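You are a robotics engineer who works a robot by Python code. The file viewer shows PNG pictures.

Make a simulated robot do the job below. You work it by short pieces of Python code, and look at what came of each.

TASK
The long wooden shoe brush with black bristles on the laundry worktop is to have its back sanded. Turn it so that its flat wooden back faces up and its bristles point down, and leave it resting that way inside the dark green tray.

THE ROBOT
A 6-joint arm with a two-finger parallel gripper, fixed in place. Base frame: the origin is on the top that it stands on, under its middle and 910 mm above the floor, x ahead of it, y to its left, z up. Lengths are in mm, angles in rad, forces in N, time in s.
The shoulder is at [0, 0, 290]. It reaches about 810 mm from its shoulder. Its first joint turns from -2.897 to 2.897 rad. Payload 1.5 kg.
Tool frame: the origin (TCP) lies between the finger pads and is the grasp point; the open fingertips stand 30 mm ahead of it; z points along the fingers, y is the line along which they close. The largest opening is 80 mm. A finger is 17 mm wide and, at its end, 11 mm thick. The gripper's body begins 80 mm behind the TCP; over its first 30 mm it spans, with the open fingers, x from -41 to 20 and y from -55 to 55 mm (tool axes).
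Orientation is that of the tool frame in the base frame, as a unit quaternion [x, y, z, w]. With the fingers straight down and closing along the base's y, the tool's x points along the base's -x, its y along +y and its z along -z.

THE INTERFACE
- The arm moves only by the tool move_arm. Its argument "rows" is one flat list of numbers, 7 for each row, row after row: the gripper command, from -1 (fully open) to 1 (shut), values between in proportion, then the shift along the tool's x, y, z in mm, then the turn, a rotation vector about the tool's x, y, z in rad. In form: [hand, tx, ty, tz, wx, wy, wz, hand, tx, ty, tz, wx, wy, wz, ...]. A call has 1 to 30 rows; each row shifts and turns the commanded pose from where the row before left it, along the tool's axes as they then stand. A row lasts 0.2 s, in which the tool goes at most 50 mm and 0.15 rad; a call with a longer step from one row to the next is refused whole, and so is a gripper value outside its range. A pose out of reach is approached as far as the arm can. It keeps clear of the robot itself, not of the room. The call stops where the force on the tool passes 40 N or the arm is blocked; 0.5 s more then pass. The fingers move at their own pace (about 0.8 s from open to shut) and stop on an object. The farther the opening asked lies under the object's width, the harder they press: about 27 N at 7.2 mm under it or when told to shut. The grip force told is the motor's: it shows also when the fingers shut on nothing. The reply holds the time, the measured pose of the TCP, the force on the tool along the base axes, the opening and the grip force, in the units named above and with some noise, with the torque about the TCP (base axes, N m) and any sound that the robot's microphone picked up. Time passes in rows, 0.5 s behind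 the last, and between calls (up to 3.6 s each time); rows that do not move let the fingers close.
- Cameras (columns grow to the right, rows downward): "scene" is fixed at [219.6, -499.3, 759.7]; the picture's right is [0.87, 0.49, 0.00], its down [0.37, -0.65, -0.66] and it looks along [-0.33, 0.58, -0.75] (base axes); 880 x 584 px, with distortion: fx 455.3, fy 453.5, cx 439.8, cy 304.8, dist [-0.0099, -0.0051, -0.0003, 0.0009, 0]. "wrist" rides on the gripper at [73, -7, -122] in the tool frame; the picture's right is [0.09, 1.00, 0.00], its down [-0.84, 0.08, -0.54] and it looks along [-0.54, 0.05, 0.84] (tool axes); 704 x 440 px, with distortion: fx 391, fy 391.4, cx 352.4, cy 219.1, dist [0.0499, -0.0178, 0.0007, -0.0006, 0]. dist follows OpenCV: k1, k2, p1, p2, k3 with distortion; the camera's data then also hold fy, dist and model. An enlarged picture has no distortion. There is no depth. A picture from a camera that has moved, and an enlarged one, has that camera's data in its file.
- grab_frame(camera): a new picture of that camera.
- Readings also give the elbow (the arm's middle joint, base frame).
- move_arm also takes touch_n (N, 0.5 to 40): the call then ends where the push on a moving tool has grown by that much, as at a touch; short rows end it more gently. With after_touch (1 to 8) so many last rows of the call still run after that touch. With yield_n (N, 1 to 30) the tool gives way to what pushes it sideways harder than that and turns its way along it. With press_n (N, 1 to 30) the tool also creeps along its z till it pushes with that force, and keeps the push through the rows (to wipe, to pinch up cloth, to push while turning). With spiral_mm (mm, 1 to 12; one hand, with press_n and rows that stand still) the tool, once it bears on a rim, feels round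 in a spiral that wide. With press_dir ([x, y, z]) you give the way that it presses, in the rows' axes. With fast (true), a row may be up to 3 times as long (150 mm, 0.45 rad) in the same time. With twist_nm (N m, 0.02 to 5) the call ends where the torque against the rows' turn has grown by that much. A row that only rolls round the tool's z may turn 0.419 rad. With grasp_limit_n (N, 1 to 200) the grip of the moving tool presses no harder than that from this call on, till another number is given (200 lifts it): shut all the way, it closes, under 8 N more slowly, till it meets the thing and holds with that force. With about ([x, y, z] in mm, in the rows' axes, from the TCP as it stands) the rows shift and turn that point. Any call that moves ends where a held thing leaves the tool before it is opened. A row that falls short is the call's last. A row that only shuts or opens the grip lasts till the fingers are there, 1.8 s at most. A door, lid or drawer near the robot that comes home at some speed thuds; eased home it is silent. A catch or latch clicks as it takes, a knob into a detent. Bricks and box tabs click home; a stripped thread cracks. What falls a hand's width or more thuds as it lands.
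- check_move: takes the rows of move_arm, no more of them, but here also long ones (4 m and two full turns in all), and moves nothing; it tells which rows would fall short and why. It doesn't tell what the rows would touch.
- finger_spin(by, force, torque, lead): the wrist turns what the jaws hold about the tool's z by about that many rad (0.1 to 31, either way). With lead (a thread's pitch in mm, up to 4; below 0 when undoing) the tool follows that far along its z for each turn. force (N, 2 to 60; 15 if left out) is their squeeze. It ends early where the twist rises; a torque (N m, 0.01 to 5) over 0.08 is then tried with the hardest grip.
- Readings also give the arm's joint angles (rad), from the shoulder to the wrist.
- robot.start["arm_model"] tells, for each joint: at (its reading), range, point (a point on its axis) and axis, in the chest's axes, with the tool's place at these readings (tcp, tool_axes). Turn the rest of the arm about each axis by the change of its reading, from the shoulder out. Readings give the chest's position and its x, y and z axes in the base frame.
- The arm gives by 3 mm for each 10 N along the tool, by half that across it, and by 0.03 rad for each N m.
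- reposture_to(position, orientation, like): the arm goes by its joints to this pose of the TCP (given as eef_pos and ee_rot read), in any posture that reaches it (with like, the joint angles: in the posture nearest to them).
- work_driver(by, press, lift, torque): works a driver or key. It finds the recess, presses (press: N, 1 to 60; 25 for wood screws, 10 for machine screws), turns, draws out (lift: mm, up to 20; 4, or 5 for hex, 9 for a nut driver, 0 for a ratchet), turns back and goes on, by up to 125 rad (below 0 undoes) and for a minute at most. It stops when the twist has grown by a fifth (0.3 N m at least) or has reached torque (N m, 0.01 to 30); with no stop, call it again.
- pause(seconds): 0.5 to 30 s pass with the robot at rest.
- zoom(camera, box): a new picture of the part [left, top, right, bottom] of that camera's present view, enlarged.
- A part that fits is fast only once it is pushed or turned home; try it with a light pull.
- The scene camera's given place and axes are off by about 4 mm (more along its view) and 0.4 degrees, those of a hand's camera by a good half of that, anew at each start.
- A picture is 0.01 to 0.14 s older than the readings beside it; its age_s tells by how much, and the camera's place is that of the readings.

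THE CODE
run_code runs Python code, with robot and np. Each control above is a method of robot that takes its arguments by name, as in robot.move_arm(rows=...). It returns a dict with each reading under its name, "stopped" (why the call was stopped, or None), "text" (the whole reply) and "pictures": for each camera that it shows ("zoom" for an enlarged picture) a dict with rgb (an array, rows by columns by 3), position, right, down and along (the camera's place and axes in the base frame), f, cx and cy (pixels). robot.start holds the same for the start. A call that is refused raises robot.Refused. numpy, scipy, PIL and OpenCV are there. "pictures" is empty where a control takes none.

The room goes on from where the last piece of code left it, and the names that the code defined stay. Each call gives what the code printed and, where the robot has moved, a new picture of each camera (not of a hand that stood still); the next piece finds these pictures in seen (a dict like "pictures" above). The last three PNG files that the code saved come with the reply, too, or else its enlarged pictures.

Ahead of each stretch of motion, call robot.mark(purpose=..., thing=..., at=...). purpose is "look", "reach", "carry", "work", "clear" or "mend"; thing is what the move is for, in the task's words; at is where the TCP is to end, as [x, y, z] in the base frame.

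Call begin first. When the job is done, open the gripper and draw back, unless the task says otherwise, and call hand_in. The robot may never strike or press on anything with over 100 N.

Request:
begin()

```text
The code runs in /workdir/runs/start0.
clock: 0.0
eef_pos: [368.3, 191.9, 325.6]
ee_rot: [0.0, 1.0, 0.001, 0.0]
contact_force: [-0.4, -0.1, 0.4]
ft_torque: [-0.01, -0.02, 0.01]
grip_width: 79.8
finger_force: 0.0
joint angles: [-0.478, 0.358, 0.0, 1.354, -0.524, 1.716, -0.045]
elbow: [114.9, 62.4, 561.2]
chest position: [-0.4, -0.7, 290.0]
chest axes: [[1.0, 0.0, 0.0], [0.0, 1.0, 0.0], [0.0, 0.0, 1.0]]
at 0 s; pictures: scene, wrist
```

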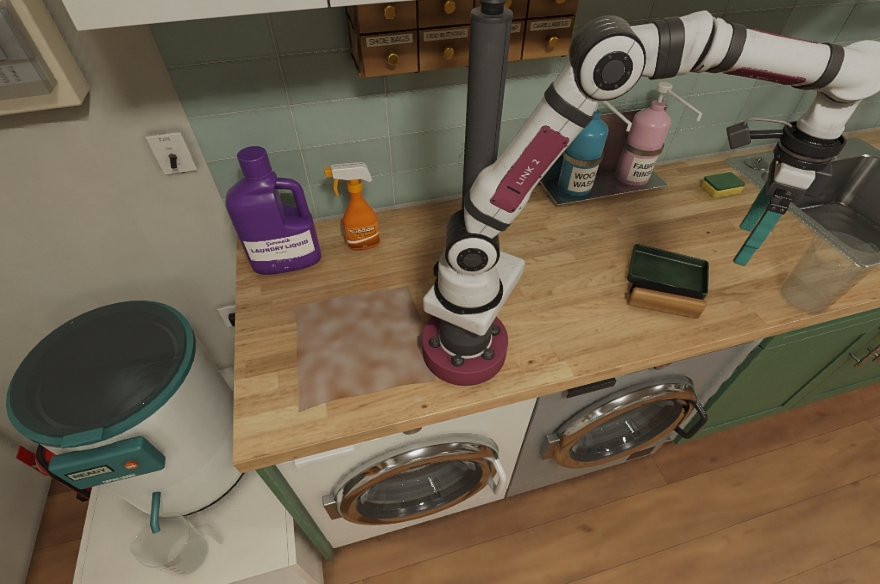

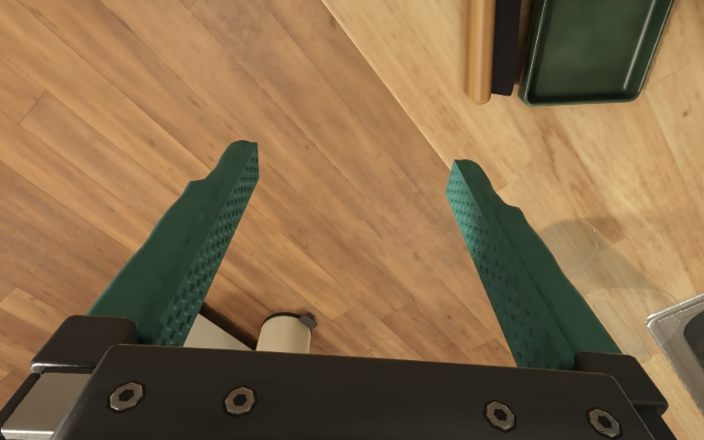

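```python
print({k:v for k,v in robot.start.items() if k not in('pictures',)})
for c,p in robot.start['pictures'].items():
    print(c,{k:v for k,v in p.items() if k!='rgb'})
z=robot.zoom(camera='scene',box=[600,220,750,330])
z1=z['pictures']['zoom']
print({k:v for k,v in z1.items() if k!='rgb'}, z1['rgb'].shape)
z=robot.zoom(camera='wrist',box=[440,0,700,160])
z2=z['pictures']['zoom']
print({k:v for k,v in z2.items() if k!='rgb'}, z2['rgb'].shape)
z=robot.zoom(camera='scene',box=[560,120,880,360])
z3=z['pictures']['zoom']
```

```text
{'stopped': None, 'text': 'clock: 0.0\neef_pos: [368.3, 191.9, 325.6]\nee_rot: [0.0, 1.0, 0.001, 0.0]\ncontact_force: [-0.4, -0.1, 0.4]\nft_torque: [-0.01, -0.02, 0.01]\ngrip_width: 79.8\nfinger_force: 0.0\njoint angles: [-0.478, 0.358, 0.0, 1.354, -0.524, 1.716, -0.045]\nelbow: [114.9, 62.4, 561.2]\nchest position: [-0.4, -0.7, 290.0]\nchest axes: [[1.0, 0.0, 0.0], [0.0, 1.0, 0.0], [0.0, 0.0, 1.0]]', 'clock': 0.0, 'eef_pos': [368.3, 191.9, 325.6], 'ee_rot': [0.0, 1.0, 0.001, 0.0], 'contact_force': [-0.4, -0.1, 0.4], 'ft_torque': [-0.01, -0.02, 0.01], 'grip_width': 79.8, 'finger_force': 0.0, 'joint angles': [-0.478, 0.358, 0.0, 1.354, -0.524, 1.716, -0.045], 'elbow': [114.9, 62.4, 561.2], 'chest position': [-0.4, -0.7, 290.0], 'chest axes': [[1.0, 0.0, 0.0], [0.0, 1.0, 0.0], [0.0, 0.0, 1.0]], 'arm_model': {'at': [-0.47892, 0.35849, 0.0, 1.35385, -0.52377, 1.71601, -0.04573], 'range': [[-2.86234, 2.86234], [-1.46608, 2.05949], [0.0, 0.0], [0.03491, 2.56563], [-2.86234, 2.86234], [-2.86234, 2.86234], [-3.00197, 3.00197]], 'point': [[0.0, 0.0, -100.0], [0.0, 0.0, 0.0], [28.0, 14.5, 84.3], [118.4, 61.4, 270.4], [200.8, 104.3, 287.5], [368.1, 191.1, 260.6], [368.1, 191.2, 190.6]], 'axis': [[0.0, 0.0, -1.0], [-0.4608, 0.8875, 0.0], [0.0, 0.0, 0.0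], [-0.4608, 0.8875, 0.0], [0.8786, 0.4562, -0.1411], [0.0397, 0.8655, -0.4993], [0.0002, 0.001, -1.0]], 'slides': [False, False, False, False, False, False, False], 'tcp': [368.2, 191.3, 35.6], 'tool_axes': [[-1.0, 0.0001, -0.0002], [0.0001, 1.0, 0.001], [0.0002, 0.001, -1.0]]}}
scene {'position': array([ 219.6, -499.3,  759.7]), 'right': array([0.8708, 0.4916, 0.    ]), 'down': array([ 0.3676, -0.6512, -0.664 ]), 'along': array([-0.3264,  0.5782, -0.7477]), 'f': 455.3, 'cx': 439.8, 'cy': 304.8, 'fy': 453.5, 'dist': array([-0.0099, -0.0051, -0.0003,  0.0009,  0.    ]), 'model': 'radial', 'age_s': 0.045}
wrist {'position': array([295. , 183.1, 446.6]), 'right': array([-0.0932,  0.9957,  0.001 ]), 'down': array([0.8371, 0.0778, 0.5414]), 'along': array([ 0.539 ,  0.0513, -0.8407]), 'f': 391.0, 'cx': 352.4, 'cy': 219.1, 'fy': 391.4, 'dist': array([ 0.0499, -0.0178,  0.0007, -0.0006,  0.    ]), 'model': 'radial', 'age_s': 0.044}
{'position': array([ 219.6, -499.3,  759.7]), 'right': array([0.8708, 0.4916, 0.    ]), 'down': array([ 0.3676, -0.6512, -0.664 ]), 'along': array([-0.3264,  0.5782, -0.7477]), 'f': 2380.5, 'cx': -793.5, 'cy': 446.8, 'age_s': 0.045} (580, 880, 3)
{'position': array([295. , 183.1, 446.6]), 'right': array([-0.0932,  0.9957,  0.001 ]), 'down': array([0.8371, 0.0778, 0.5414]), 'along': array([ 0.539 ,  0.0513, -0.8407]), 'f': 1091.1, 'cx': -241.4, 'cy': 602.5, 'age_s': 0.044} (442, 704, 3)
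at 0 s; pictures: 002_zoom.png, 003_zoom.png, 004_zoom.png
```

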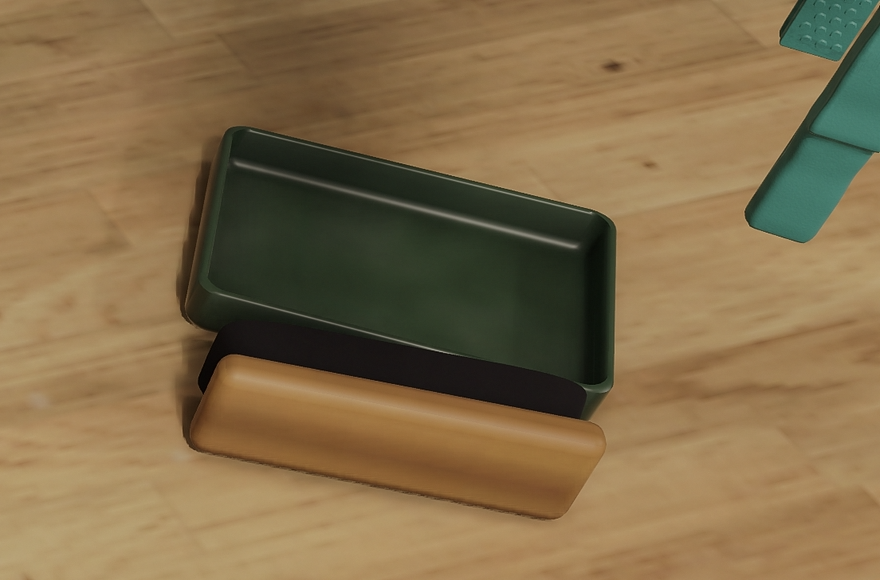

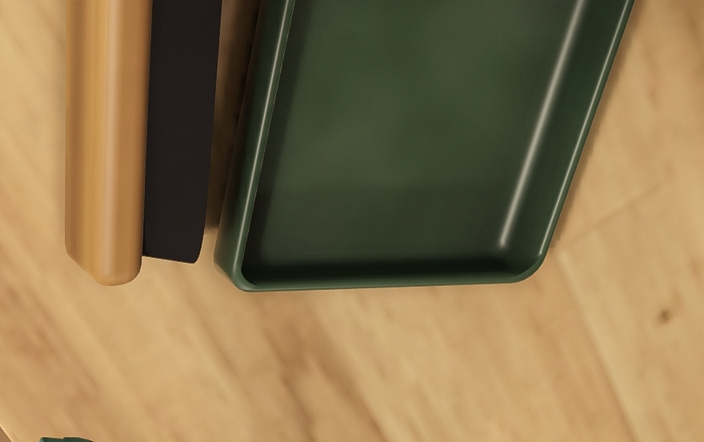

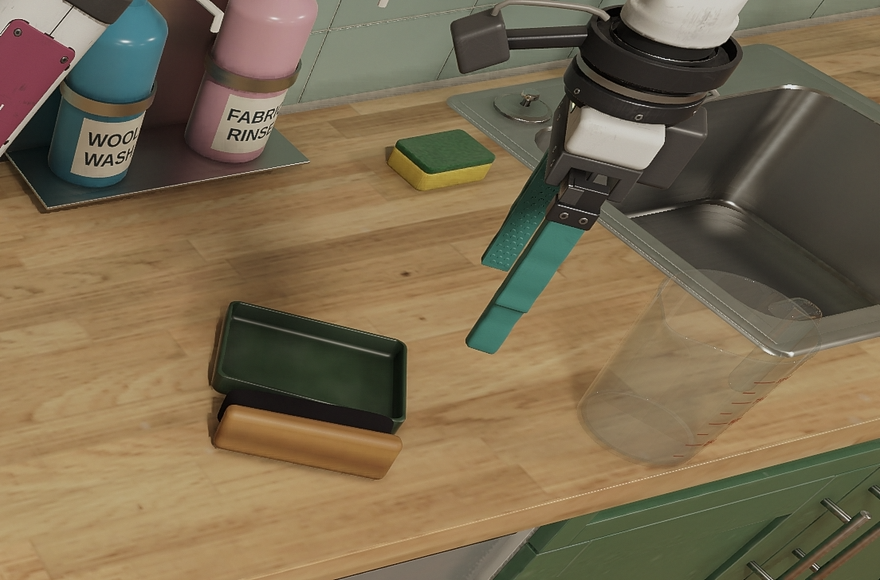

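```python
import cv2
from scipy.spatial.transform import Rotation as Rot
def ray(p,u,v):
    fx=p['f']; fy=p.get('fy',fx)
    if 'dist' in p:
        K=np.array([[fx,0,p['cx']],[0,fy,p['cy']],[0,0,1.]])
        x,y=cv2.undistortPoints(np.array([[[u,v]]],float),K,np.array(p['dist']))[0,0]
    else:
        x=(u-p['cx'])/fx; y=(v-p['cy'])/fy
    d=np.array(p['along'])+x*np.array(p['right'])+y*np.array(p['down'])
    return np.array(p['position'],float), d/np.linalg.norm(d)
def onz(p,u,v,z=0):
    o,d=ray(p,u,v); return o+d*(z-o[2])/d[2]
def tri(*obs):
    A=np.zeros((3,3));b=np.zeros(3);R=[]
    for p,u,v in obs:
        o,d=ray(p,u,v);M=np.eye(3)-np.outer(d,d);A+=M;b+=M@o;R.append((o,M))
    X=np.linalg.solve(A,b)
    return X.round(1),[round(float(np.linalg.norm(M@(X-o))),1) for o,M in R]
def proj(p,X):
    X=np.array(X,float)-p['position']
    x=X@p['right']/(X@p['along']);y=X@p['down']/(X@p['along'])
    if 'dist' in p:
        k1,k2,p1,p2,k3=p['dist'];r2=x*x+y*y;s=1+k1*r2+k2*r2**2
        x,y=x*s+2*p1*x*y+p2*(r2+2*x*x),y*s+p1*(r2+2*y*y)+2*p2*x*y
    return np.array([p['cx']+p['f']*x,p['cy']+p.get('fy',p['f'])*y])
np.set_printoptions(suppress=True,precision=3)
print('tray rim +x,+y',tri((z1,610,216),(z2,537,274)))
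print('tray rim +x,-y',tri((z1,607,390),(z2,240,288)))
print('wood top +x',tri((z1,598,428),(z2,120,283)))
print('bristle top +x tip',tri((z1,585,385),(z2,197,263)))
print('wood bottom back +x',tri((z1,560,518),(z2,68,255)))
for n,uv in dict(wb0=(192,447),wb1=(560,519),tb=(187,320)).items(): print(n,onz(z1,*uv))
for z in (20,25,30,35):
    print(z,[onz(z1,*uv,z).round(0) for uv in [(230,125),(616,214),(612,393),(198,285)]])
print('jug',onz(z3,640,420),onz(z3,580,405),onz(z3,660,465))
s0=robot.start['pictures']['scene']; w0=robot.start['pictures']['wrist']
print('edge',onz(s0,240,462),onz(s0,535,388),onz(s0,760,331),onz(w0,322,0),onz(w0,440,160))
```

```text
tray rim +x,+y (array([381.6, 481.7,  40.4]), [2.6, 2.6])
tray rim +x,-y (array([398. , 376.2,  34.8]), [2.9, 2.9])
wood top +x (array([392.5, 320.8,  61.5]), [3.8, 3.8])
bristle top +x tip (array([384.7, 347.6,  57.3]), [3.2, 3.2])
wood bottom back +x (array([396.8, 314.4,  15.3]), [2.8, 2.8])
wb0 [254.277 294.848  -0.   ]
wb1 [397.56 329.78   0.  ]
tb [233.136 370.292   0.   ]
20 [array([218., 487.,  20.]), array([386., 511.,  20.]), array([401., 392.,  20.]), array([232., 372.,  20.])]
25 [array([218., 481.,  25.]), array([385., 505.,  25.]), array([400., 386.,  25.]), array([231., 366.,  25.])]
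30 [array([218., 474.,  30.]), array([383., 498.,  30.]), array([398., 380.,  30.]), array([231., 360.,  30.])]
35 [array([218., 467.,  35.]), array([382., 491.,  35.]), array([397., 374.,  35.]), array([231., 354.,  35.])]
jug [601.838 530.631   0.   ] [550.453 524.567   0.   ] [619.376 475.044   0.   ]
edge [-232.425 -394.945    0.   ] [152.505  -8.795   0.   ] [519.195 358.155   0.   ] [327.684 156.488   0.   ] [484.936 310.02    0.   ]
at 0 s; pictures: none, as the robot has not moved
```

```python
za=robot.zoom(camera='wrist',box=[455,50,560,116])['pictures']['zoom']
zb=robot.zoom(camera='scene',box=[615,235,725,325])['pictures']['zoom']
zc=robot.zoom(camera='scene',box=[700,90,880,280])['pictures']['zoom']
for n,uv in dict(steel1=(310,162),steel2=(48,210),sponge=(420,190),sink1=(790,355),sink2=(448,100),pink=(230,160)).items(): print(n,onz(z3,*uv).round(0))
for z in (45,50,55):
    print(z,'wood/bristle line',onz(z2,152,0,z),onz(z2,142,255,z),'tip',onz(z2,221,0,z),onz(z2,204,230,z))
print('back bottom',onz(z2,66,0,5),onz(z2,65,240,5))
for z in (25,30,35):
    print(z,'rim',onz(z2,289,0,z),onz(z2,240,270,z),onz(z2,630,0,z),onz(z2,541,260,z))
print('tray bottom', onz(z2,262,0,2),onz(z2,215,260,2))
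```

```text
steel1 [238. 823.   0.]
steel2 [ -9. 571.   0.]
sponge [364. 827.   0.]
sink1 [733. 708.   0.]
sink2 [ 368. 1060.    0.]
pink [152. 779.   0.]
45 wood/bristle line [310.212 312.587  45.   ] [390.028 332.355  45.   ] tip [308.135 334.792  45.   ] [379.294 352.024  45.   ]
50 wood/bristle line [310.022 310.975  50.   ] [388.845 330.497  50.   ] tip [307.971 332.903  50.   ] [378.245 349.921  50.   ]
55 wood/bristle line [309.833 309.363  55.   ] [387.661 328.638  55.   ] tip [307.808 331.014  55.   ] [377.195 347.818  55.   ]
back bottom [314.573 295.057   5.   ] [396.589 315.136   5.   ]
25 rim [306.64  365.321  25.   ] [396.823 378.918  25.   ] [295.86 480.57  25.  ] [382.415 492.379  25.   ]
30 rim [306.502 363.159  30.   ] [395.616 376.596  30.   ] [295.85  477.042  30.   ] [381.378 488.711  30.   ]
35 rim [306.364 360.998  35.   ] [394.408 374.274  35.   ] [295.84  473.514  35.   ] [380.342 485.043  35.   ]
tray bottom [308.175 365.641   2.   ] [399.412 378.228   2.   ]
at 0 s; pictures: 005_zoom.png, 006_zoom.png, 007_zoom.png
```

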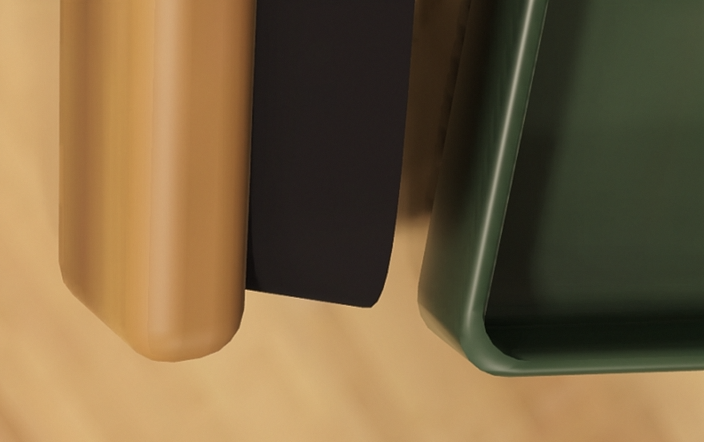

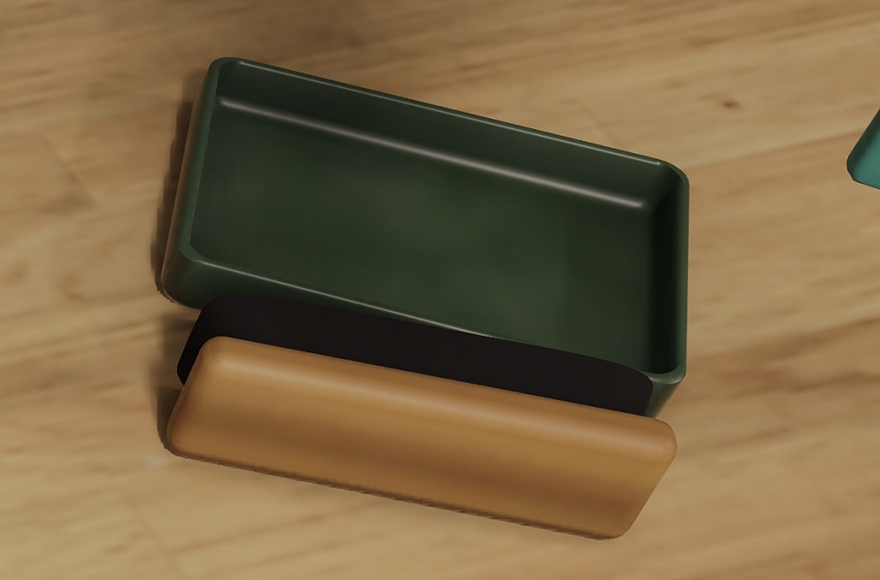

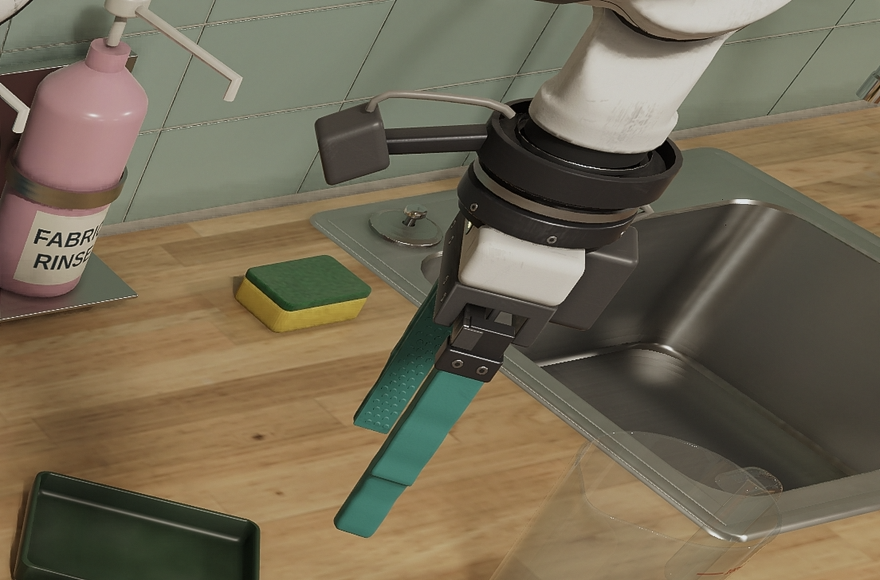

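```python
am=robot.start['arm_model']
def fk(q,full=False):
    R=np.eye(3);t=np.zeros(3);pts=[];axs=[]
    for i in range(7):
        a=np.array(am['axis'][i]);p=np.array(am['point'][i])
        pts.append(R@p+t+[0,0,290]);axs.append(R@a)
        if np.linalg.norm(a)<.5: continue
        Ri=Rot.from_rotvec(a/np.linalg.norm(a)*(q[i]-am['at'][i])).as_matrix()
        t=R@(p-Ri@p)+t;R=R@Ri
    P=R@np.array(am['tcp'])+t+[0,0,290];RR=R@np.array(am['tool_axes']).T
    return (P,RR,pts,axs) if full else (P,RR)
from scipy.optimize import least_squares
def ik(P,R,q0):
    idx=[0,1,3,4,5,6]
    def f(x):
        q=np.zeros(7);q[idx]=x;p,r=fk(q)
        return np.r_[p-P,200*Rot.from_matrix(r@R.T).as_rotvec()]
    s=least_squares(f,np.array(q0)[idx]);q=np.zeros(7);q[idx]=s.x
    return q,np.linalg.norm(s.fun)
R0=np.diag([-1.,1,-1])
def ori(yaw,tilt=0,pitch=0):
    return Rot.from_euler('z',yaw,degrees=True).as_matrix()@Rot.from_euler('x',-tilt,degrees=True).as_matrix()@Rot.from_euler('y',pitch,degrees=True).as_matrix()@R0
q=np.array(robot.start['joint angles'])
for P,R in [((318,315,150),ori(14)),((318,315,60),ori(14)),((312,370,110),ori(11,20)),((308,410,100),ori(9,40)),((304,429,80),ori(8,55)),((304,429,50),ori(8,60)),((304,429,50),ori(8,65))]:
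    q,e=ik(np.array(P,float),R,q);_,_,pts,axs=fk(q,True)
    print(q,round(e,2),'elbow',pts[3].round(),'wrist',pts[5].round(),'ax6',axs[5])
b=onz(s0,635,174);print('pink base',b)
for z in (200,240,280,320): print(z,onz(s0,665,88,z).round(),onz(s0,701,112,z-10).round())
zd=robot.zoom(camera='scene',box=[580,0,880,200])['pictures']['zoom']
_,_,pts,axs=fk(robot.start['joint angles'],True)
from PIL import Image,ImageDraw
im=Image.fromarray(zd['rgb']);d=ImageDraw.Draw(im)
for i in (3,4,5,6):
    u=proj(zd,pts[i]);v=proj(zd,pts[i]+80*axs[i]);d.ellipse([*(u-4),*(u+4)],fill='red');d.line([*u,*v],fill='yellow')
im.save('arm.png')
```

```text
[-0.781  0.636  0.     1.555 -0.302  1.113  0.235] 0.0 elbow [144. 142. 513.] wrist [318. 315. 375.] ax6 [-0.399  0.768 -0.5  ]
[-0.781  0.815  0.     1.598 -0.222  0.848  0.314] 0.0 elbow [170. 168. 474.] wrist [318. 315. 285.] ax6 [-0.459  0.734 -0.5  ]
[-0.983  1.025  0.     1.011 -0.737  1.632  0.384] 0.0 elbow [151. 226. 420.] wrist [297. 446. 321.] ax6 [-0.43   0.51  -0.745]
[-1.102  1.484  0.     0.206 -1.391  2.463 -0.086] 27.83 elbow [136. 269. 286.] wrist [264. 520. 282.] ax6 [ 0.04   0.422 -0.906]
[-1.169  1.554  0.     0.207 -1.585  2.546 -0.13 ] 68.05 elbow [118. 276. 265.] wrist [227. 535. 242.] ax6 [ 0.139  0.297 -0.945]
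[-1.183  1.615  0.     0.206 -1.591  2.508 -0.088] 79.6 elbow [113. 276. 247.] wrist [218. 534. 206.] ax6 [ 0.118  0.243 -0.963]
[-1.197  1.633  0.     0.207 -1.701  2.579 -0.163] 88.67 elbow [109. 277. 241.] wrist [210. 536. 196.] ax6 [ 0.197  0.196 -0.961]
pink base [139.353 836.62   -0.   ]
200 [128. 982. 200.] [242. 900. 190.]
240 [134. 876. 240.] [241. 802. 230.]
280 [141. 770. 280.] [239. 703. 270.]
320 [147. 664. 320.] [237. 605. 310.]
at 0 s; pictures: arm.png
```

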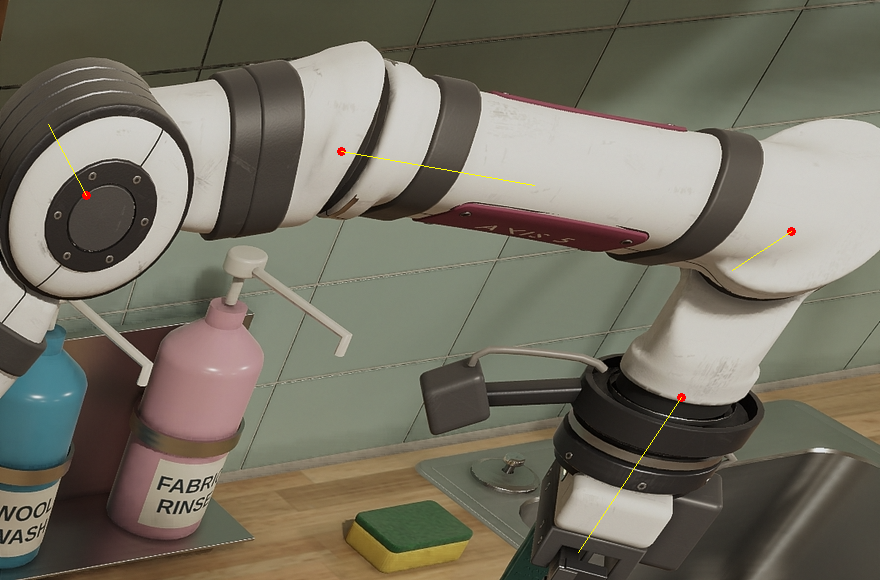

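```python
qg,_=ik(np.array([318,315,60.]),ori(14),robot.start['joint angles'])
for end in (188,-172):
    q=qg.copy();print('end',end)
    for s in np.linspace(0,1,11):
        P=np.array([318,315,130])*(1-s)+s*np.array([304,420,100])
        q,e=ik(P,ori(14+(end-14)*s,60*max(0,(s-.5)*2)),q);_,_,pts,axs=fk(q,True)
        print(q,round(e,2),'elbow',pts[3].round(),'wrist',pts[5].round())
    q,e=ik(np.array([304,420,50.]),ori(end,60),q);print(q,e)
# dimensions from the scene camera
for z in (22,26,30):
    e=np.array([np.cos(np.radians(8)),np.sin(np.radians(8)),0]);n=np.array([-e[1],e[0],0])
    print(z,'outer len',(onz(zb,688,280,z)-onz(zb,191,160,z))@e,'inner len',(onz(zb,677,280,z)-onz(zb,205,160,z))@e,'inner w',(onz(zb,450,112,z)-onz(zb,350,300,z))@n)
e=np.array([np.cos(np.radians(14)),np.sin(np.radians(14)),0])
print('brush len',(onz(zb,630,533,3)-onz(zb,166,443,3))@e)
```

```text
end 188
[-0.781  0.671  0.     1.573 -0.282  1.049  0.255] 0.0 elbow [149. 148. 506.] wrist [318. 315. 355.]
[-0.799  0.695  0.     1.54  -0.285  1.06  -0.034] 0.0 elbow [150. 154. 501.] wrist [317. 325. 352.]
[-0.817  0.72   0.     1.506 -0.289  1.072 -0.323] 0.0 elbow [151. 161. 496.] wrist [315. 336. 349.]
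[-0.835  0.745  0.     1.469 -0.293  1.085 -0.613] 0.0 elbow [151. 167. 490.] wrist [314. 346. 346.]
[-0.852  0.771  0.     1.431 -0.297  1.1   -0.905] 0.0 elbow [152. 174. 484.] wrist [312. 357. 343.]
[-0.868  0.799  0.     1.391 -0.303  1.116 -1.197] 0.0 elbow [152. 180. 478.] wrist [311. 367. 340.]
[-0.924  0.709  0.     1.599 -0.339  0.752 -1.231] 0.0 elbow [132. 174. 498.] wrist [268. 356. 332.]
[-0.923  0.644  0.     1.81  -0.265  0.319 -1.36 ] 0.0 elbow [123. 163. 512.] wrist [244. 323. 315.]
[-0.849  0.643  0.     1.956 -1.086 -0.189 -0.602] 0.0 elbow [135. 153. 512.] wrist [247. 281. 288.]
[-0.721  0.731  0.     1.965 -0.95  -0.64  -0.86 ] 0.0 elbow [167. 147. 493.] wrist [278. 245. 254.]
[-0.601  0.903  0.     1.795 -1.116 -1.059 -0.775] 0.0 elbow [210. 144. 452.] wrist [331. 227. 212.]
[-0.601  1.048  0.     1.734 -1.046 -1.08  -0.873] 2.9942749113694557e-13
end -172
[-0.781  0.671  0.     1.573 -0.282  1.049  0.255] 0.0 elbow [149. 148. 506.] wrist [318. 315. 355.]
[-0.799  0.695  0.     1.54  -0.285  1.06   0.595] 0.0 elbow [150. 154. 501.] wrist [317. 326. 352.]
[-0.817  0.72   0.     1.505 -0.289  1.072  0.934] 0.0 elbow [151. 161. 496.] wrist [315. 336. 349.]
[-0.835  0.746  0.     1.469 -0.293  1.085  1.272] 0.0 elbow [151. 167. 490.] wrist [314. 347. 346.]
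[-0.852  0.772  0.     1.43  -0.298  1.1    1.608] 0.0 elbow [152. 174. 484.] wrist [312. 357. 343.]
[-0.868  0.799  0.     1.389 -0.303  1.117  1.944] 0.0 elbow [152. 180. 478.] wrist [311. 368. 340.]
[-0.807  0.925  0.     1.172 -0.212  1.39   2.034] 0.0 elbow [178. 186. 447.] wrist [356. 372. 332.]
[-0.728  0.985  0.     1.118 -0.01   1.462  2.159] 0.0 elbow [199. 177. 431.] wrist [390. 348. 315.]
[-0.652  0.968  0.     1.26   0.328  1.328  2.251] 0.0 elbow [210. 160. 435.] wrist [401. 306. 288.]
[-0.599  0.92   0.     1.519  0.816  1.122  2.165] 0.0 elbow [212. 145. 448.] wrist [380. 260. 253.]
[-0.601  0.903  0.     1.795  1.456  1.06   1.797] 0.0 elbow [210. 144. 452.] wrist [331. 227. 212.]
[-0.601  1.048  0.     1.734  1.513  1.08   1.686] 2.036209319727249e-13
22 outer len 171.7831329727053 inner len 163.28819934975834 inner w 117.84021928642487
26 outer len 170.85168044201427 inner len 162.402808544012 inner w 117.20125917100427
30 outer len 169.9202279113232 inner len 161.51741773826572 inner w 116.56229905558389
brush len 151.57300037529595
at 0 s; pictures: none, as the robot has not moved
```

```python
from scipy.spatial.transform import Slerp
last=robot.start
def pose(r=None):
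    r=r or last
    return np.array(r['eef_pos'],float),Rot.from_quat(r['ee_rot']).as_matrix()
def hand(w): return float(np.clip(1-w/40,-1,1))
def mkrows(path,start=None):
    P,R=start or pose();rows=[]
    for p,r,h in path:
        rows+=[float(h),*map(float,R.T@(np.array(p)-P)),*map(float,Rot.from_matrix(R.T@r).as_rotvec())]
        P,R=np.array(p,float),r
    return rows
def ease(s): return s*s*(3-2*s)
def line(P1,R1,h,n,start=None,h0=None):
    P,R=start or pose();sl=Slerp([0,1],Rot.from_matrix([R,R1]));out=[]
    for i in range(1,n+1):
        s=ease(i/n);out.append((P+(np.array(P1)-P)*s,sl(s).as_matrix(),h if h0 is None else h0+(h-h0)*s))
    return out
def go(path,**k):
    global last
    last=robot.move_arm(rows=mkrows(path),**k);print(last['stopped']);print(last['text']);return last
path=line([318,315,130],ori(14),hand(56),10,h0=-1)
print(robot.check_move(rows=mkrows(path))['text'])
robot.mark(purpose='reach',thing='long wooden shoe brush',at=[318,315,60])
go(path)
```

```text
every row is in reach
None
clock: 2.4
eef_pos: [319.6, 312.1, 130.0]
ee_rot: [-0.122, 0.993, -0.003, -0.002]
contact_force: [-0.6, -0.3, -0.5]
ft_torque: [0.02, -0.01, -0.01]
grip_width: 57.0
finger_force: 0.1
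joint angles: [-0.778, 0.674, 0.0, 1.569, -0.288, 1.058, 0.251]
elbow: [149.3, 145.7, 507.8]
joints allow a turn about the tool's z of: [2.618, -3.142]
chest position: [-0.4, -0.7, 290.0]
chest axes: [[1.0, 0.0, 0.0], [0.0, 1.0, 0.0], [0.0, 0.0, 1.0]]
at 2 s; pictures: scene, wrist
```

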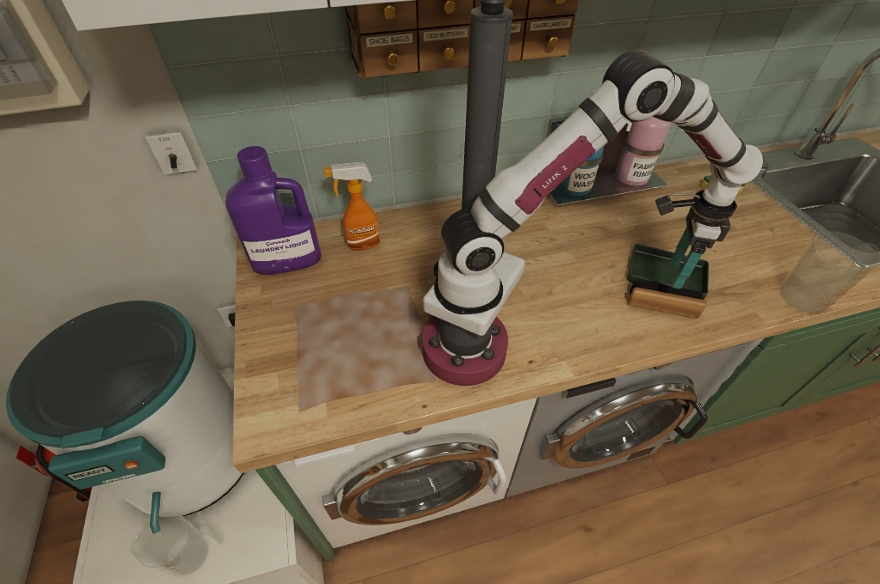

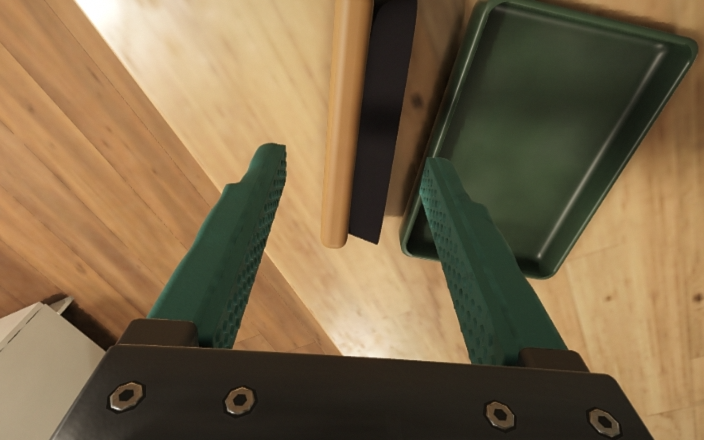

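```python
g=robot.grab_frame(camera='wrist');print(g['text']);w1=g['pictures']['wrist'];print({k:v for k,v in w1.items() if k!='rgb'})
print({k:v for k,v in seen['wrist'].items() if k!='rgb'})
ya=robot.zoom(camera='wrist',box=[300,180,460,280])['pictures']['zoom']
yb=robot.zoom(camera='wrist',box=[460,200,620,300])['pictures']['zoom']
yc=robot.zoom(camera='wrist',box=[320,0,512,120])['pictures']['zoom']
yd=robot.zoom(camera='wrist',box=[544,0,704,100])['pictures']['zoom']
ye=robot.zoom(camera='scene',box=[615,225,745,325])['pictures']['zoom']
print([y['rgb'].shape for y in (ya,yb,yc,yd)])
Image.fromarray(ya['rgb']).save('ya.png')
def stack(ys):
    W=max(y['rgb'].shape[1] for y in ys);im=Image.new('RGB',(W,450*len(ys)))
    for i,y in enumerate(ys): im.paste(Image.fromarray(y['rgb']),(0,450*i))
    return im
stack([yb,yc,yd]).save('ybcd.png');Image.fromarray(ye['rgb']).save('ye.png')
```

```text
taken
{'position': array([249.9, 288.9, 251.6]), 'right': array([-0.33 ,  0.944, -0.005]), 'down': array([0.794, 0.281, 0.539]), 'along': array([ 0.51 ,  0.173, -0.843]), 'f': 391.0, 'cx': 352.4, 'cy': 219.1, 'fy': 391.4, 'dist': array([ 0.05 , -0.018,  0.001, -0.001,  0.   ]), 'model': 'radial', 'age_s': 0.041}
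{'position': array([249.9, 288.9, 251.6]), 'right': array([-0.33 ,  0.944, -0.005]), 'down': array([0.794, 0.281, 0.539]), 'along': array([ 0.51 ,  0.173, -0.843]), 'f': 391.0, 'cx': 352.4, 'cy': 219.1, 'fy': 391.4, 'dist': array([ 0.05 , -0.018,  0.001, -0.001,  0.   ]), 'model': 'radial', 'age_s': 0.041}
[(442, 704, 3), (442, 704, 3), (442, 704, 3), (442, 704, 3)]
at 2 s; pictures: ya.png, ybcd.png, ye.png
```

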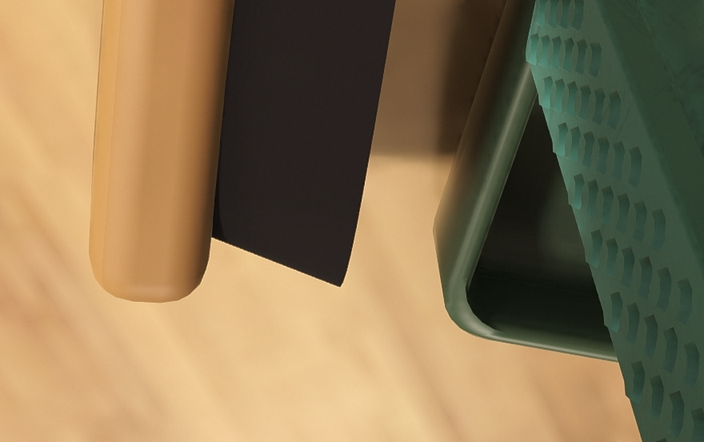

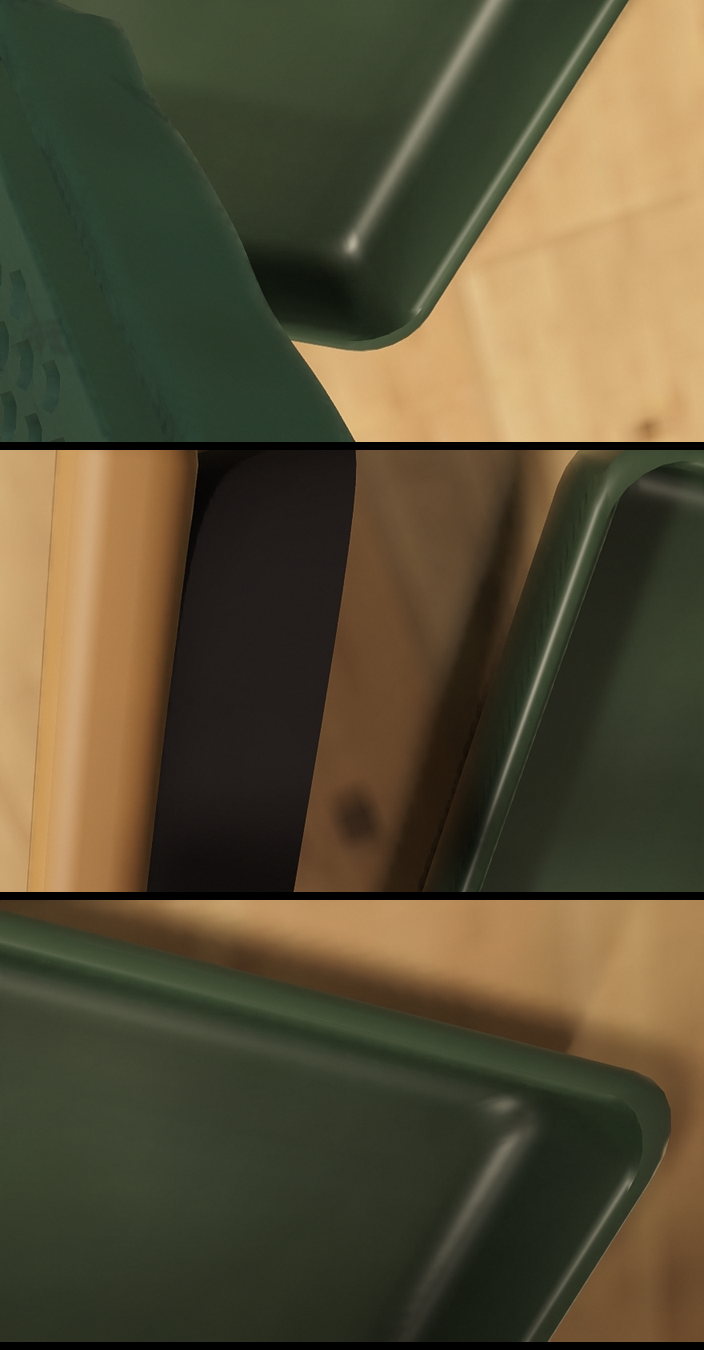

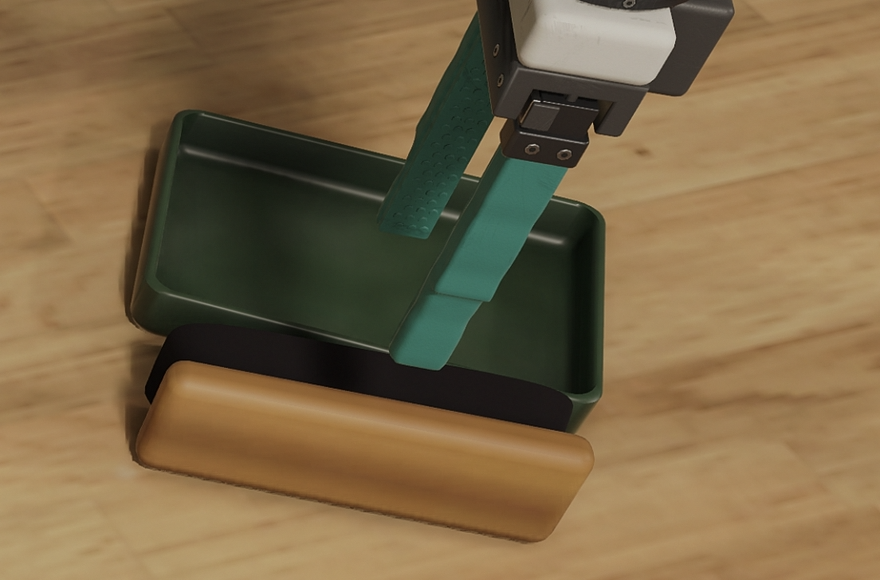

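```python
print('knot',tri((z2,665,316),(yb,648,427)),onz(z2,665,316),onz(yb,648,427),onz(z1,613,66))
print('plank joint',tri((z2,558,247),(yb,466,272)),onz(z2,558,247),onz(yb,466,272))
print('bristle corner',tri((za,375,306),(ya,341,286)))
print('tray corner ++',tri((z2,533,275),(yb,397,342)))
print('tray corner +-',tri((za,480,368),(ya,458,328)))
print('wood end',tri((za,180,361),(ya,152,302)))
P,R=pose()
for sy in (-1,1):
    for sx in (-1,1):
        X=P+R@np.array([sx*8.5,sy*28.5,30]);print(sy,sx,proj(w1,X),proj(ye,X),proj(ya,X))
yf=robot.zoom(camera='wrist',box=[240,100,480,250])['pictures']['zoom']
im=Image.fromarray(yf['rgb']);d=ImageDraw.Draw(im)
for sy in (-1,1):
    for sx in (-1,1):
        for yy in (28.5,39.5):
            d.line([*proj(yf,P+R@np.array([sx*8.5,sy*yy,30])),*proj(yf,P+R@np.array([sx*8.5,sy*yy,-30]))],fill='red')
im.save('f.png')
def loc(X,yaw):
    c,s=np.cos(np.radians(yaw)),np.sin(np.radians(yaw));return np.array([c*X[0]+s*X[1],-s*X[0]+c*X[1],X[2]]).round(1)
for z in (24,28,32):
    print('z',z)
    print(' -y inner',[loc(onz(*o,z),8) for o in [(yc,610,70),(yc,481,440),(ya,470,285),(za,547,0)]])
    print(' +y outer',[loc(onz(*o,z),8) for o in [(yd,655,275),(yd,548,441),(yb,629,0),(yb,432,312),(z2,634,0)]])
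    print(' -x inner',[loc(onz(*o,z),8) for o in [(yd,0,45),(yd,600,190)]])
    print(' +x outer',[loc(onz(*o,z),8) for o in [(ya,520,345),(ya,612,360),(yb,300,342),(z2,300,290),(z2,500,282)]])
for z in (44,48,52):
    print('z',z)
    print(' back top',[loc(onz(*o,z-4),14) for o in [(yc,78,0),(yc,42,440),(ya,118,0)]])
    print(' wood/br',[loc(onz(*o,z-3),14) for o in [(yc,196,20),(yc,147,440),(ya,234,0),(ya,212,235)]])
    print(' tip',[loc(onz(*o,z-2),14) for o in [(yc,355,50),(yc,340,160),(yc,294,440),(ya,395,0),(ya,355,230),(ya,341,286)]])
    print(' end',loc(onz(ya,152,302,z-2),14),loc(onz(za,180,361,z-3),14))
print(' back bottom',[loc(onz(*o,4),14) for o in [(yc,56,0),(yc,27,440),(ya,103,0),(z2,66,0),(z2,65,240)]])
print('tcp',loc(P,14))
```

```text
knot (array([405.2, 574.7,  -1.4]), [0.2, 0.2]) [404.951 573.304   0.   ] [404.344 573.354   0.   ] [372.731 652.809   0.   ]
plank joint (array([381. , 512. ,   4.7]), [0.3, 0.3]) [381.992 515.054  -0.   ] [383.437 516.569   0.   ]
bristle corner (array([392.3, 355.2,  39. ]), [0.1, 0.1])
tray corner ++ (array([388.8, 494.5,  22. ]), [0.2, 0.2])
tray corner +- (array([403.9, 381.4,  24.1]), [0.0, 0.0])
wood end (array([403.3, 328. ,  40.6]), [0.8, 0.8])
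-1 -1 [284.336 184.501] [454.446 372.52 ] [-68.687  20.599]
-1 1 [284.175 147.881] [402.867 362.941] [ -69.048 -140.134]
1 -1 [413.764 195.086] [442.11  262.812] [501.285  67.075]
1 1 [421.003 159.73 ] [392.564 253.944] [532.882 -88.289]
z 24
 -y inner [array([296.8, 322.4,  24. ]), array([351.4, 322.1,  24. ]), array([444.2, 321.1,  24. ]), array([397.8, 320.9,  24. ])]
 +y outer [array([296.1, 438.4,  24. ]), array([317., 438.,  24.]), array([383. , 437.4,  24. ]), array([445.1, 437. ,  24. ]), array([360. , 436.8,  24. ])]
 -x inner [array([288.5, 348.3,  24. ]), array([288.8, 425.7,  24. ])]
 +x outer [array([454.5, 332.6,  24. ]), array([454.5, 348.6,  24. ]), array([455.7, 418. ,  24. ]), array([454.9, 345.3,  24. ]), array([455.4, 422.1,  24. ])]
z 28
 -y inner [array([296.7, 321.1,  28. ]), array([350.2, 320.8,  28. ]), array([441.5, 319.8,  28. ]), array([397. , 319.2,  28. ])]
 +y outer [array([296. , 435.1,  28. ]), array([316.4, 434.7,  28. ]), array([381.3, 434.1,  28. ]), array([442.3, 433.7,  28. ]), array([359.6, 434. ,  28. ])]
 -x inner [array([288.5, 346.6,  28. ]), array([288.8, 422.6,  28. ])]
 +x outer [array([451.6, 331.2,  28. ]), array([451.6, 346.9,  28. ]), array([452.8, 415.1,  28. ]), array([453.6, 343.3,  28. ]), array([454.1, 419.4,  28. ])]
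z 32
 -y inner [array([296.5, 319.9,  32. ]), array([349.1, 319.6,  32. ]), array([438.7, 318.6,  32. ]), array([396.3, 317.5,  32. ])]
 +y outer [array([295.8, 431.8,  32. ]), array([315.9, 431.4,  32. ]), array([379.6, 430.8,  32. ]), array([439.5, 430.4,  32. ]), array([359.2, 431.2,  32. ])]
 -x inner [array([288.4, 344.9,  32. ]), array([288.7, 419.6,  32. ])]
 +x outer [array([448.7, 329.7,  32. ]), array([448.7, 345.2,  32. ]), array([449.8, 412.2,  32. ]), array([452.3, 341.4,  32. ]), array([452.8, 416.7,  32. ])]
z 44
 back top [array([326.2, 214.6,  40. ]), array([384.3, 213.7,  40. ]), array([420.7, 213.2,  40. ])]
 wood/br [array([327. , 229.9,  41. ]), array([382.5, 229.3,  41. ]), array([418.7, 228.9,  41. ]), array([457.8, 229.3,  41. ])]
 tip [array([328.4, 250.7,  42. ]), array([341.5, 251.1,  42. ]), array([380.1, 251. ,  42. ]), array([416.1, 250.6,  42. ]), array([454.2, 250.2,  42. ]), array([464.5, 249.4,  42. ])]
 end [470.2 221.3  42. ] [470.  219.8  41. ]
z 48
 back top [array([325.9, 214.7,  44. ]), array([382.9, 213.8,  44. ]), array([418.7, 213.3,  44. ])]
 wood/br [array([326.7, 229.7,  45. ]), array([381.2, 229.1,  45. ]), array([416.7, 228.8,  45. ]), array([455. , 229.1,  45. ])]
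 tip [array([328.1, 250.1,  46. ]), array([341. , 250.5,  46. ]), array([378.8, 250.4,  46. ]), array([414.2, 250. ,  46. ]), array([451.5, 249.6,  46. ]), array([461.6, 248.8,  46. ])]
 end [467.2 221.3  46. ] [468.6 218.7  45. ]
z 52
 back top [array([325.7, 214.8,  48. ]), array([381.6, 213.9,  48. ]), array([416.6, 213.4,  48. ])]
 wood/br [array([326.4, 229.5,  49. ]), array([379.8, 229. ,  49. ]), array([414.7, 228.6,  49. ]), array([452.2, 229. ,  49. ])]
 tip [array([327.8, 249.5,  50. ]), array([340.4, 249.9,  50. ]), array([377.5, 249.8,  50. ]), array([412.2, 249.4,  50. ]), array([448.7, 249. ,  50. ]), array([458.7, 248.3,  50. ])]
 end [464.2 221.2  50. ] [467.2 217.6  49. ]
 back bottom [array([328.8, 210.4,   4. ]), array([396.8, 210. ,   4. ]), array([439.4, 209.6,   4. ]), array([376.7, 210.4,   4. ]), array([461.3, 210.1,   4. ])]
tcp [385.6 225.5 130. ]
at 2 s; pictures: f.png
```

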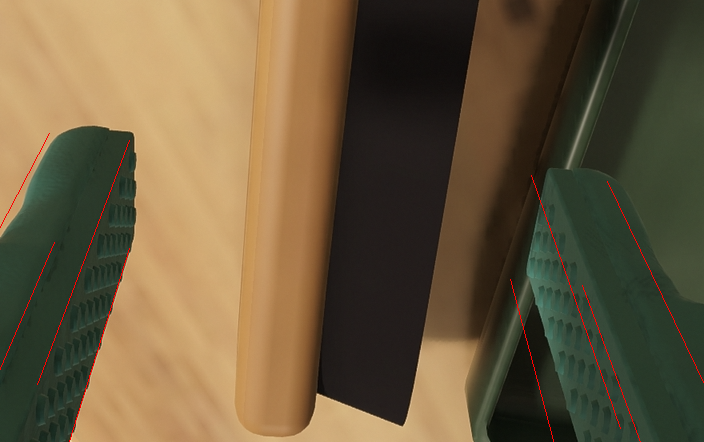

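```python
def ontool(p,u,v,x=8.5,PR=None):
    P,R=PR or pose();o,d=ray(p,u,v);o=R.T@(o-P);d=R.T@d;return (o+d*(x-o[0])/d[0]).round(1)
for uv in [(134,132),(108,128),(75,129),(50,141),(28,185),(5,232)]: print('L',ontool(yf,*uv))
for uv in [(549,170),(580,169),(612,180),(645,235),(680,300)]: print('R',ontool(yf,*uv))
for uv in [(226,185),(198,235),(170,280),(148,318),(485,207),(515,260),(540,301),(567,348)]: print(ontool(w1,*uv))
# refine scene camera with tray rim and fingertips
def W(u,v,z,yaw):
    c,s=np.cos(np.radians(yaw)),np.sin(np.radians(yaw));return np.array([c*u-s*v,s*u+c*v,z])
def adj(p,x):
    Rr=Rot.from_rotvec(x[:3]).as_matrix();q=dict(p);q['position']=p['position']+x[3:6]
    for k in('right','down','along'):q[k]=Rr@p[k]
    return q
def res(x):
    c=adj(zb,x);e=adj(ye,x);r=[]
    r.append(loc2(onz(c,450,107,24),8)[1]-437)
    r.append(loc2(onz(c,250,60,24),8)[1]-437.5)
    r.append(loc2(onz(c,650,156,24),8)[1]-436.5)
    r.append(loc2(onz(c,210,259,24),8)[1]-322.3)
    r.append(loc2(onz(c,205,160,23),8)[0]-288.6)
    r.append(loc2(onz(c,688,280,23),8)[0]-455)
    r+=list((proj(e,P+R@np.array([0,28.5,30]))-[403,235])*.4)
    return np.r_[r,x[:3]/0.007*.7,x[3:]/4*.7]
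def loc2(X,yaw):
    c,s=np.cos(np.radians(yaw)),np.sin(np.radians(yaw));return np.array([c*X[0]+s*X[1],-s*X[0]+c*X[1],X[2]])
s=least_squares(res,np.zeros(6));sx_=s.x;print(s.x,s.fun)
c=adj(zb,sx_)
def rbox(u0,u1,v0,v1,z0,z1,r,yaw):
    rs=np.random.RandomState(0).randn(600,3);rs/=np.linalg.norm(rs,axis=1)[:,None]
    return np.array([W(u,v,z,yaw)+r*k for u in(u0+r,u1-r) for v in(v0+r,v1-r) for z in(z0+r,z1-r) for k in rs])
def hull(p,pts): return cv2.convexHull(np.array([proj(p,X) for X in pts],np.float32))
obs=[(c,[(166,443),(183,392),(201,348),(215,337),(300,350),(450,379),(640,415),(668,424),(677,447),(655,490),(632,531),(615,538),(400,496),(200,458)]),
     (ya,[(103,0),(96,130),(90,255),(105,292),(152,302),(195,292),(209,255),(234,0)]),
     (yc,[(56,0),(27,440),(197,10),(147,440)]),
     (za,[(60,0),(59,260),(100,318),(140,354),(175,361),(225,348),(243,310),(256,0)])]
rs=np.random.RandomState(0).randn(3,3)
def sd(x,o,d):
    u0,u1,v0,v1,h,r,yaw=x
    ts=np.linspace(-110,110,1101)+(W(394,220,22,14)-o)@d
    X=o+ts[:,None]*d-W(394,220,0,14);X=X@Rot.from_euler('z',yaw,degrees=True).as_matrix()+[394,220,0]
    q=np.abs(X-[(u0+u1)/2,(v0+v1)/2,h/2])-np.array([(u1-u0)/2,(v1-v0)/2,h/2])+r
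    return (np.linalg.norm(np.maximum(q,0),axis=1)+np.minimum(q.max(1),0)-r).min()
rays=[ray(p,*uv) for p,l in obs for uv in l]
s=least_squares(lambda x:[sd(x,*r) for r in rays],[318,470,210,229,45,6,13.7]);print(s.x,s.fun.round(1))
def onv(p,u,v,vv,yaw=14):
    o,d=ray(p,u,v);o=loc2(o,yaw);d=loc2(d,yaw);return (o+d*(vv-o[1])/d[1]).round(1)
print('bristle tip top',[onv(c,*uv,250.7) for uv in [(212,300),(235,295),(300,299),(500,335),(600,357),(645,372),(652,385),(178,368)]])
```

```text
L [  8.5 -28.3  33.3]
L [  8.5 -32.1  33.9]
L [  8.5 -36.5  32.5]
L [  8.5 -39.   27.6]
L [  8.5 -38.9  13.3]
L [  8.5 -38.7   0.3]
R [ 8.5 31.4 32.5]
R [ 8.5 36.2 33.8]
R [ 8.5 40.3 30.9]
R [ 8.5 41.2 13.8]
R [ 8.5 41.5 -2.9]
[  8.5 -42.7  -4.9]
[  8.5 -42.4 -33.7]
[  8.5 -42.8 -51.8]
[  8.5 -42.7 -63.4]
[ 8.5 45.4 -5.6]
[  8.5  45.6 -34.4]
[  8.5  46.1 -50.3]
[  8.5  46.2 -64.3]
[-0.004 -0.001 -0.001  5.296 -1.215 -0.575] [ 0.436  0.299 -0.569 -0.798  1.089  0.417  1.173  1.054 -0.422 -0.074
 -0.051  0.927 -0.213 -0.101]
[320.298 469.372 211.238 229.311  45.408   4.401  13.658] [ 0.8 -0.7  0.  -0.3  0.5  0.3  0.2 -0.4  0.3  0.1  1.2  0.1 -0.1  0.3
 -0.1 -0.3 -0.6 -0.4  0.4 -0.2  0.3 -0.2 -0.2 -0.2  0.2 -0.1  0.8  0.8
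 -0.5 -1.1  0.2 -0.3  0.  -0. ]
bristle tip top [array([324.1, 250.7,  39.5]), array([330.4, 250.7,  43.7]), array([350.6, 250.7,  47.2]), array([415. , 250.7,  47.3]), array([447.4, 250.7,  45.6]), array([462.8, 250.7,  42.6]), array([467.1, 250.7,  37.4]), array([323.2, 250.7,   4.9])]
at 2 s; pictures: none, as the robot has not moved
```

```python
G=W(394.5,229.2,61.5,14);print(G)
robot.mark(purpose='reach',thing='long wooden shoe brush',at=[float(x) for x in G])
path=line(G,ori(13.7),hand(56),6)
path+= [(G,ori(13.7),hand(56)),(G,ori(13.7),1.0)]
go(path,grasp_limit_n=22)
print(loc(pose()[0],14))
yg=robot.zoom(camera='scene',box=[615,225,745,325])['pictures']['zoom']
```

```text
[327.333 317.83   61.5  ]
None
clock: 4.9
eef_pos: [327.4, 321.2, 61.6]
ee_rot: [-0.117, 0.993, 0.003, 0.003]
contact_force: [-0.1, 0.1, 0.8]
mean force: [-0.22, 0.1, -0.02]
ft_torque: [0.0, 0.04, -0.01]
grip_width: 37.4
finger_force: 20.9
joint angles: [-0.775, 0.831, 0.0, 1.555, -0.225, 0.869, 0.309]
elbow: [174.3, 169.7, 471.0]
joints allow a turn about the tool's z of: [2.618, -3.316]
chest position: [-0.4, -0.7, 290.0]
chest axes: [[1.0, 0.0, 0.0], [0.0, 1.0, 0.0], [0.0, 0.0, 1.0]]
[395.4 232.5  61.6]
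at 5 s; pictures: scene, wrist, 020_zoom.png
```

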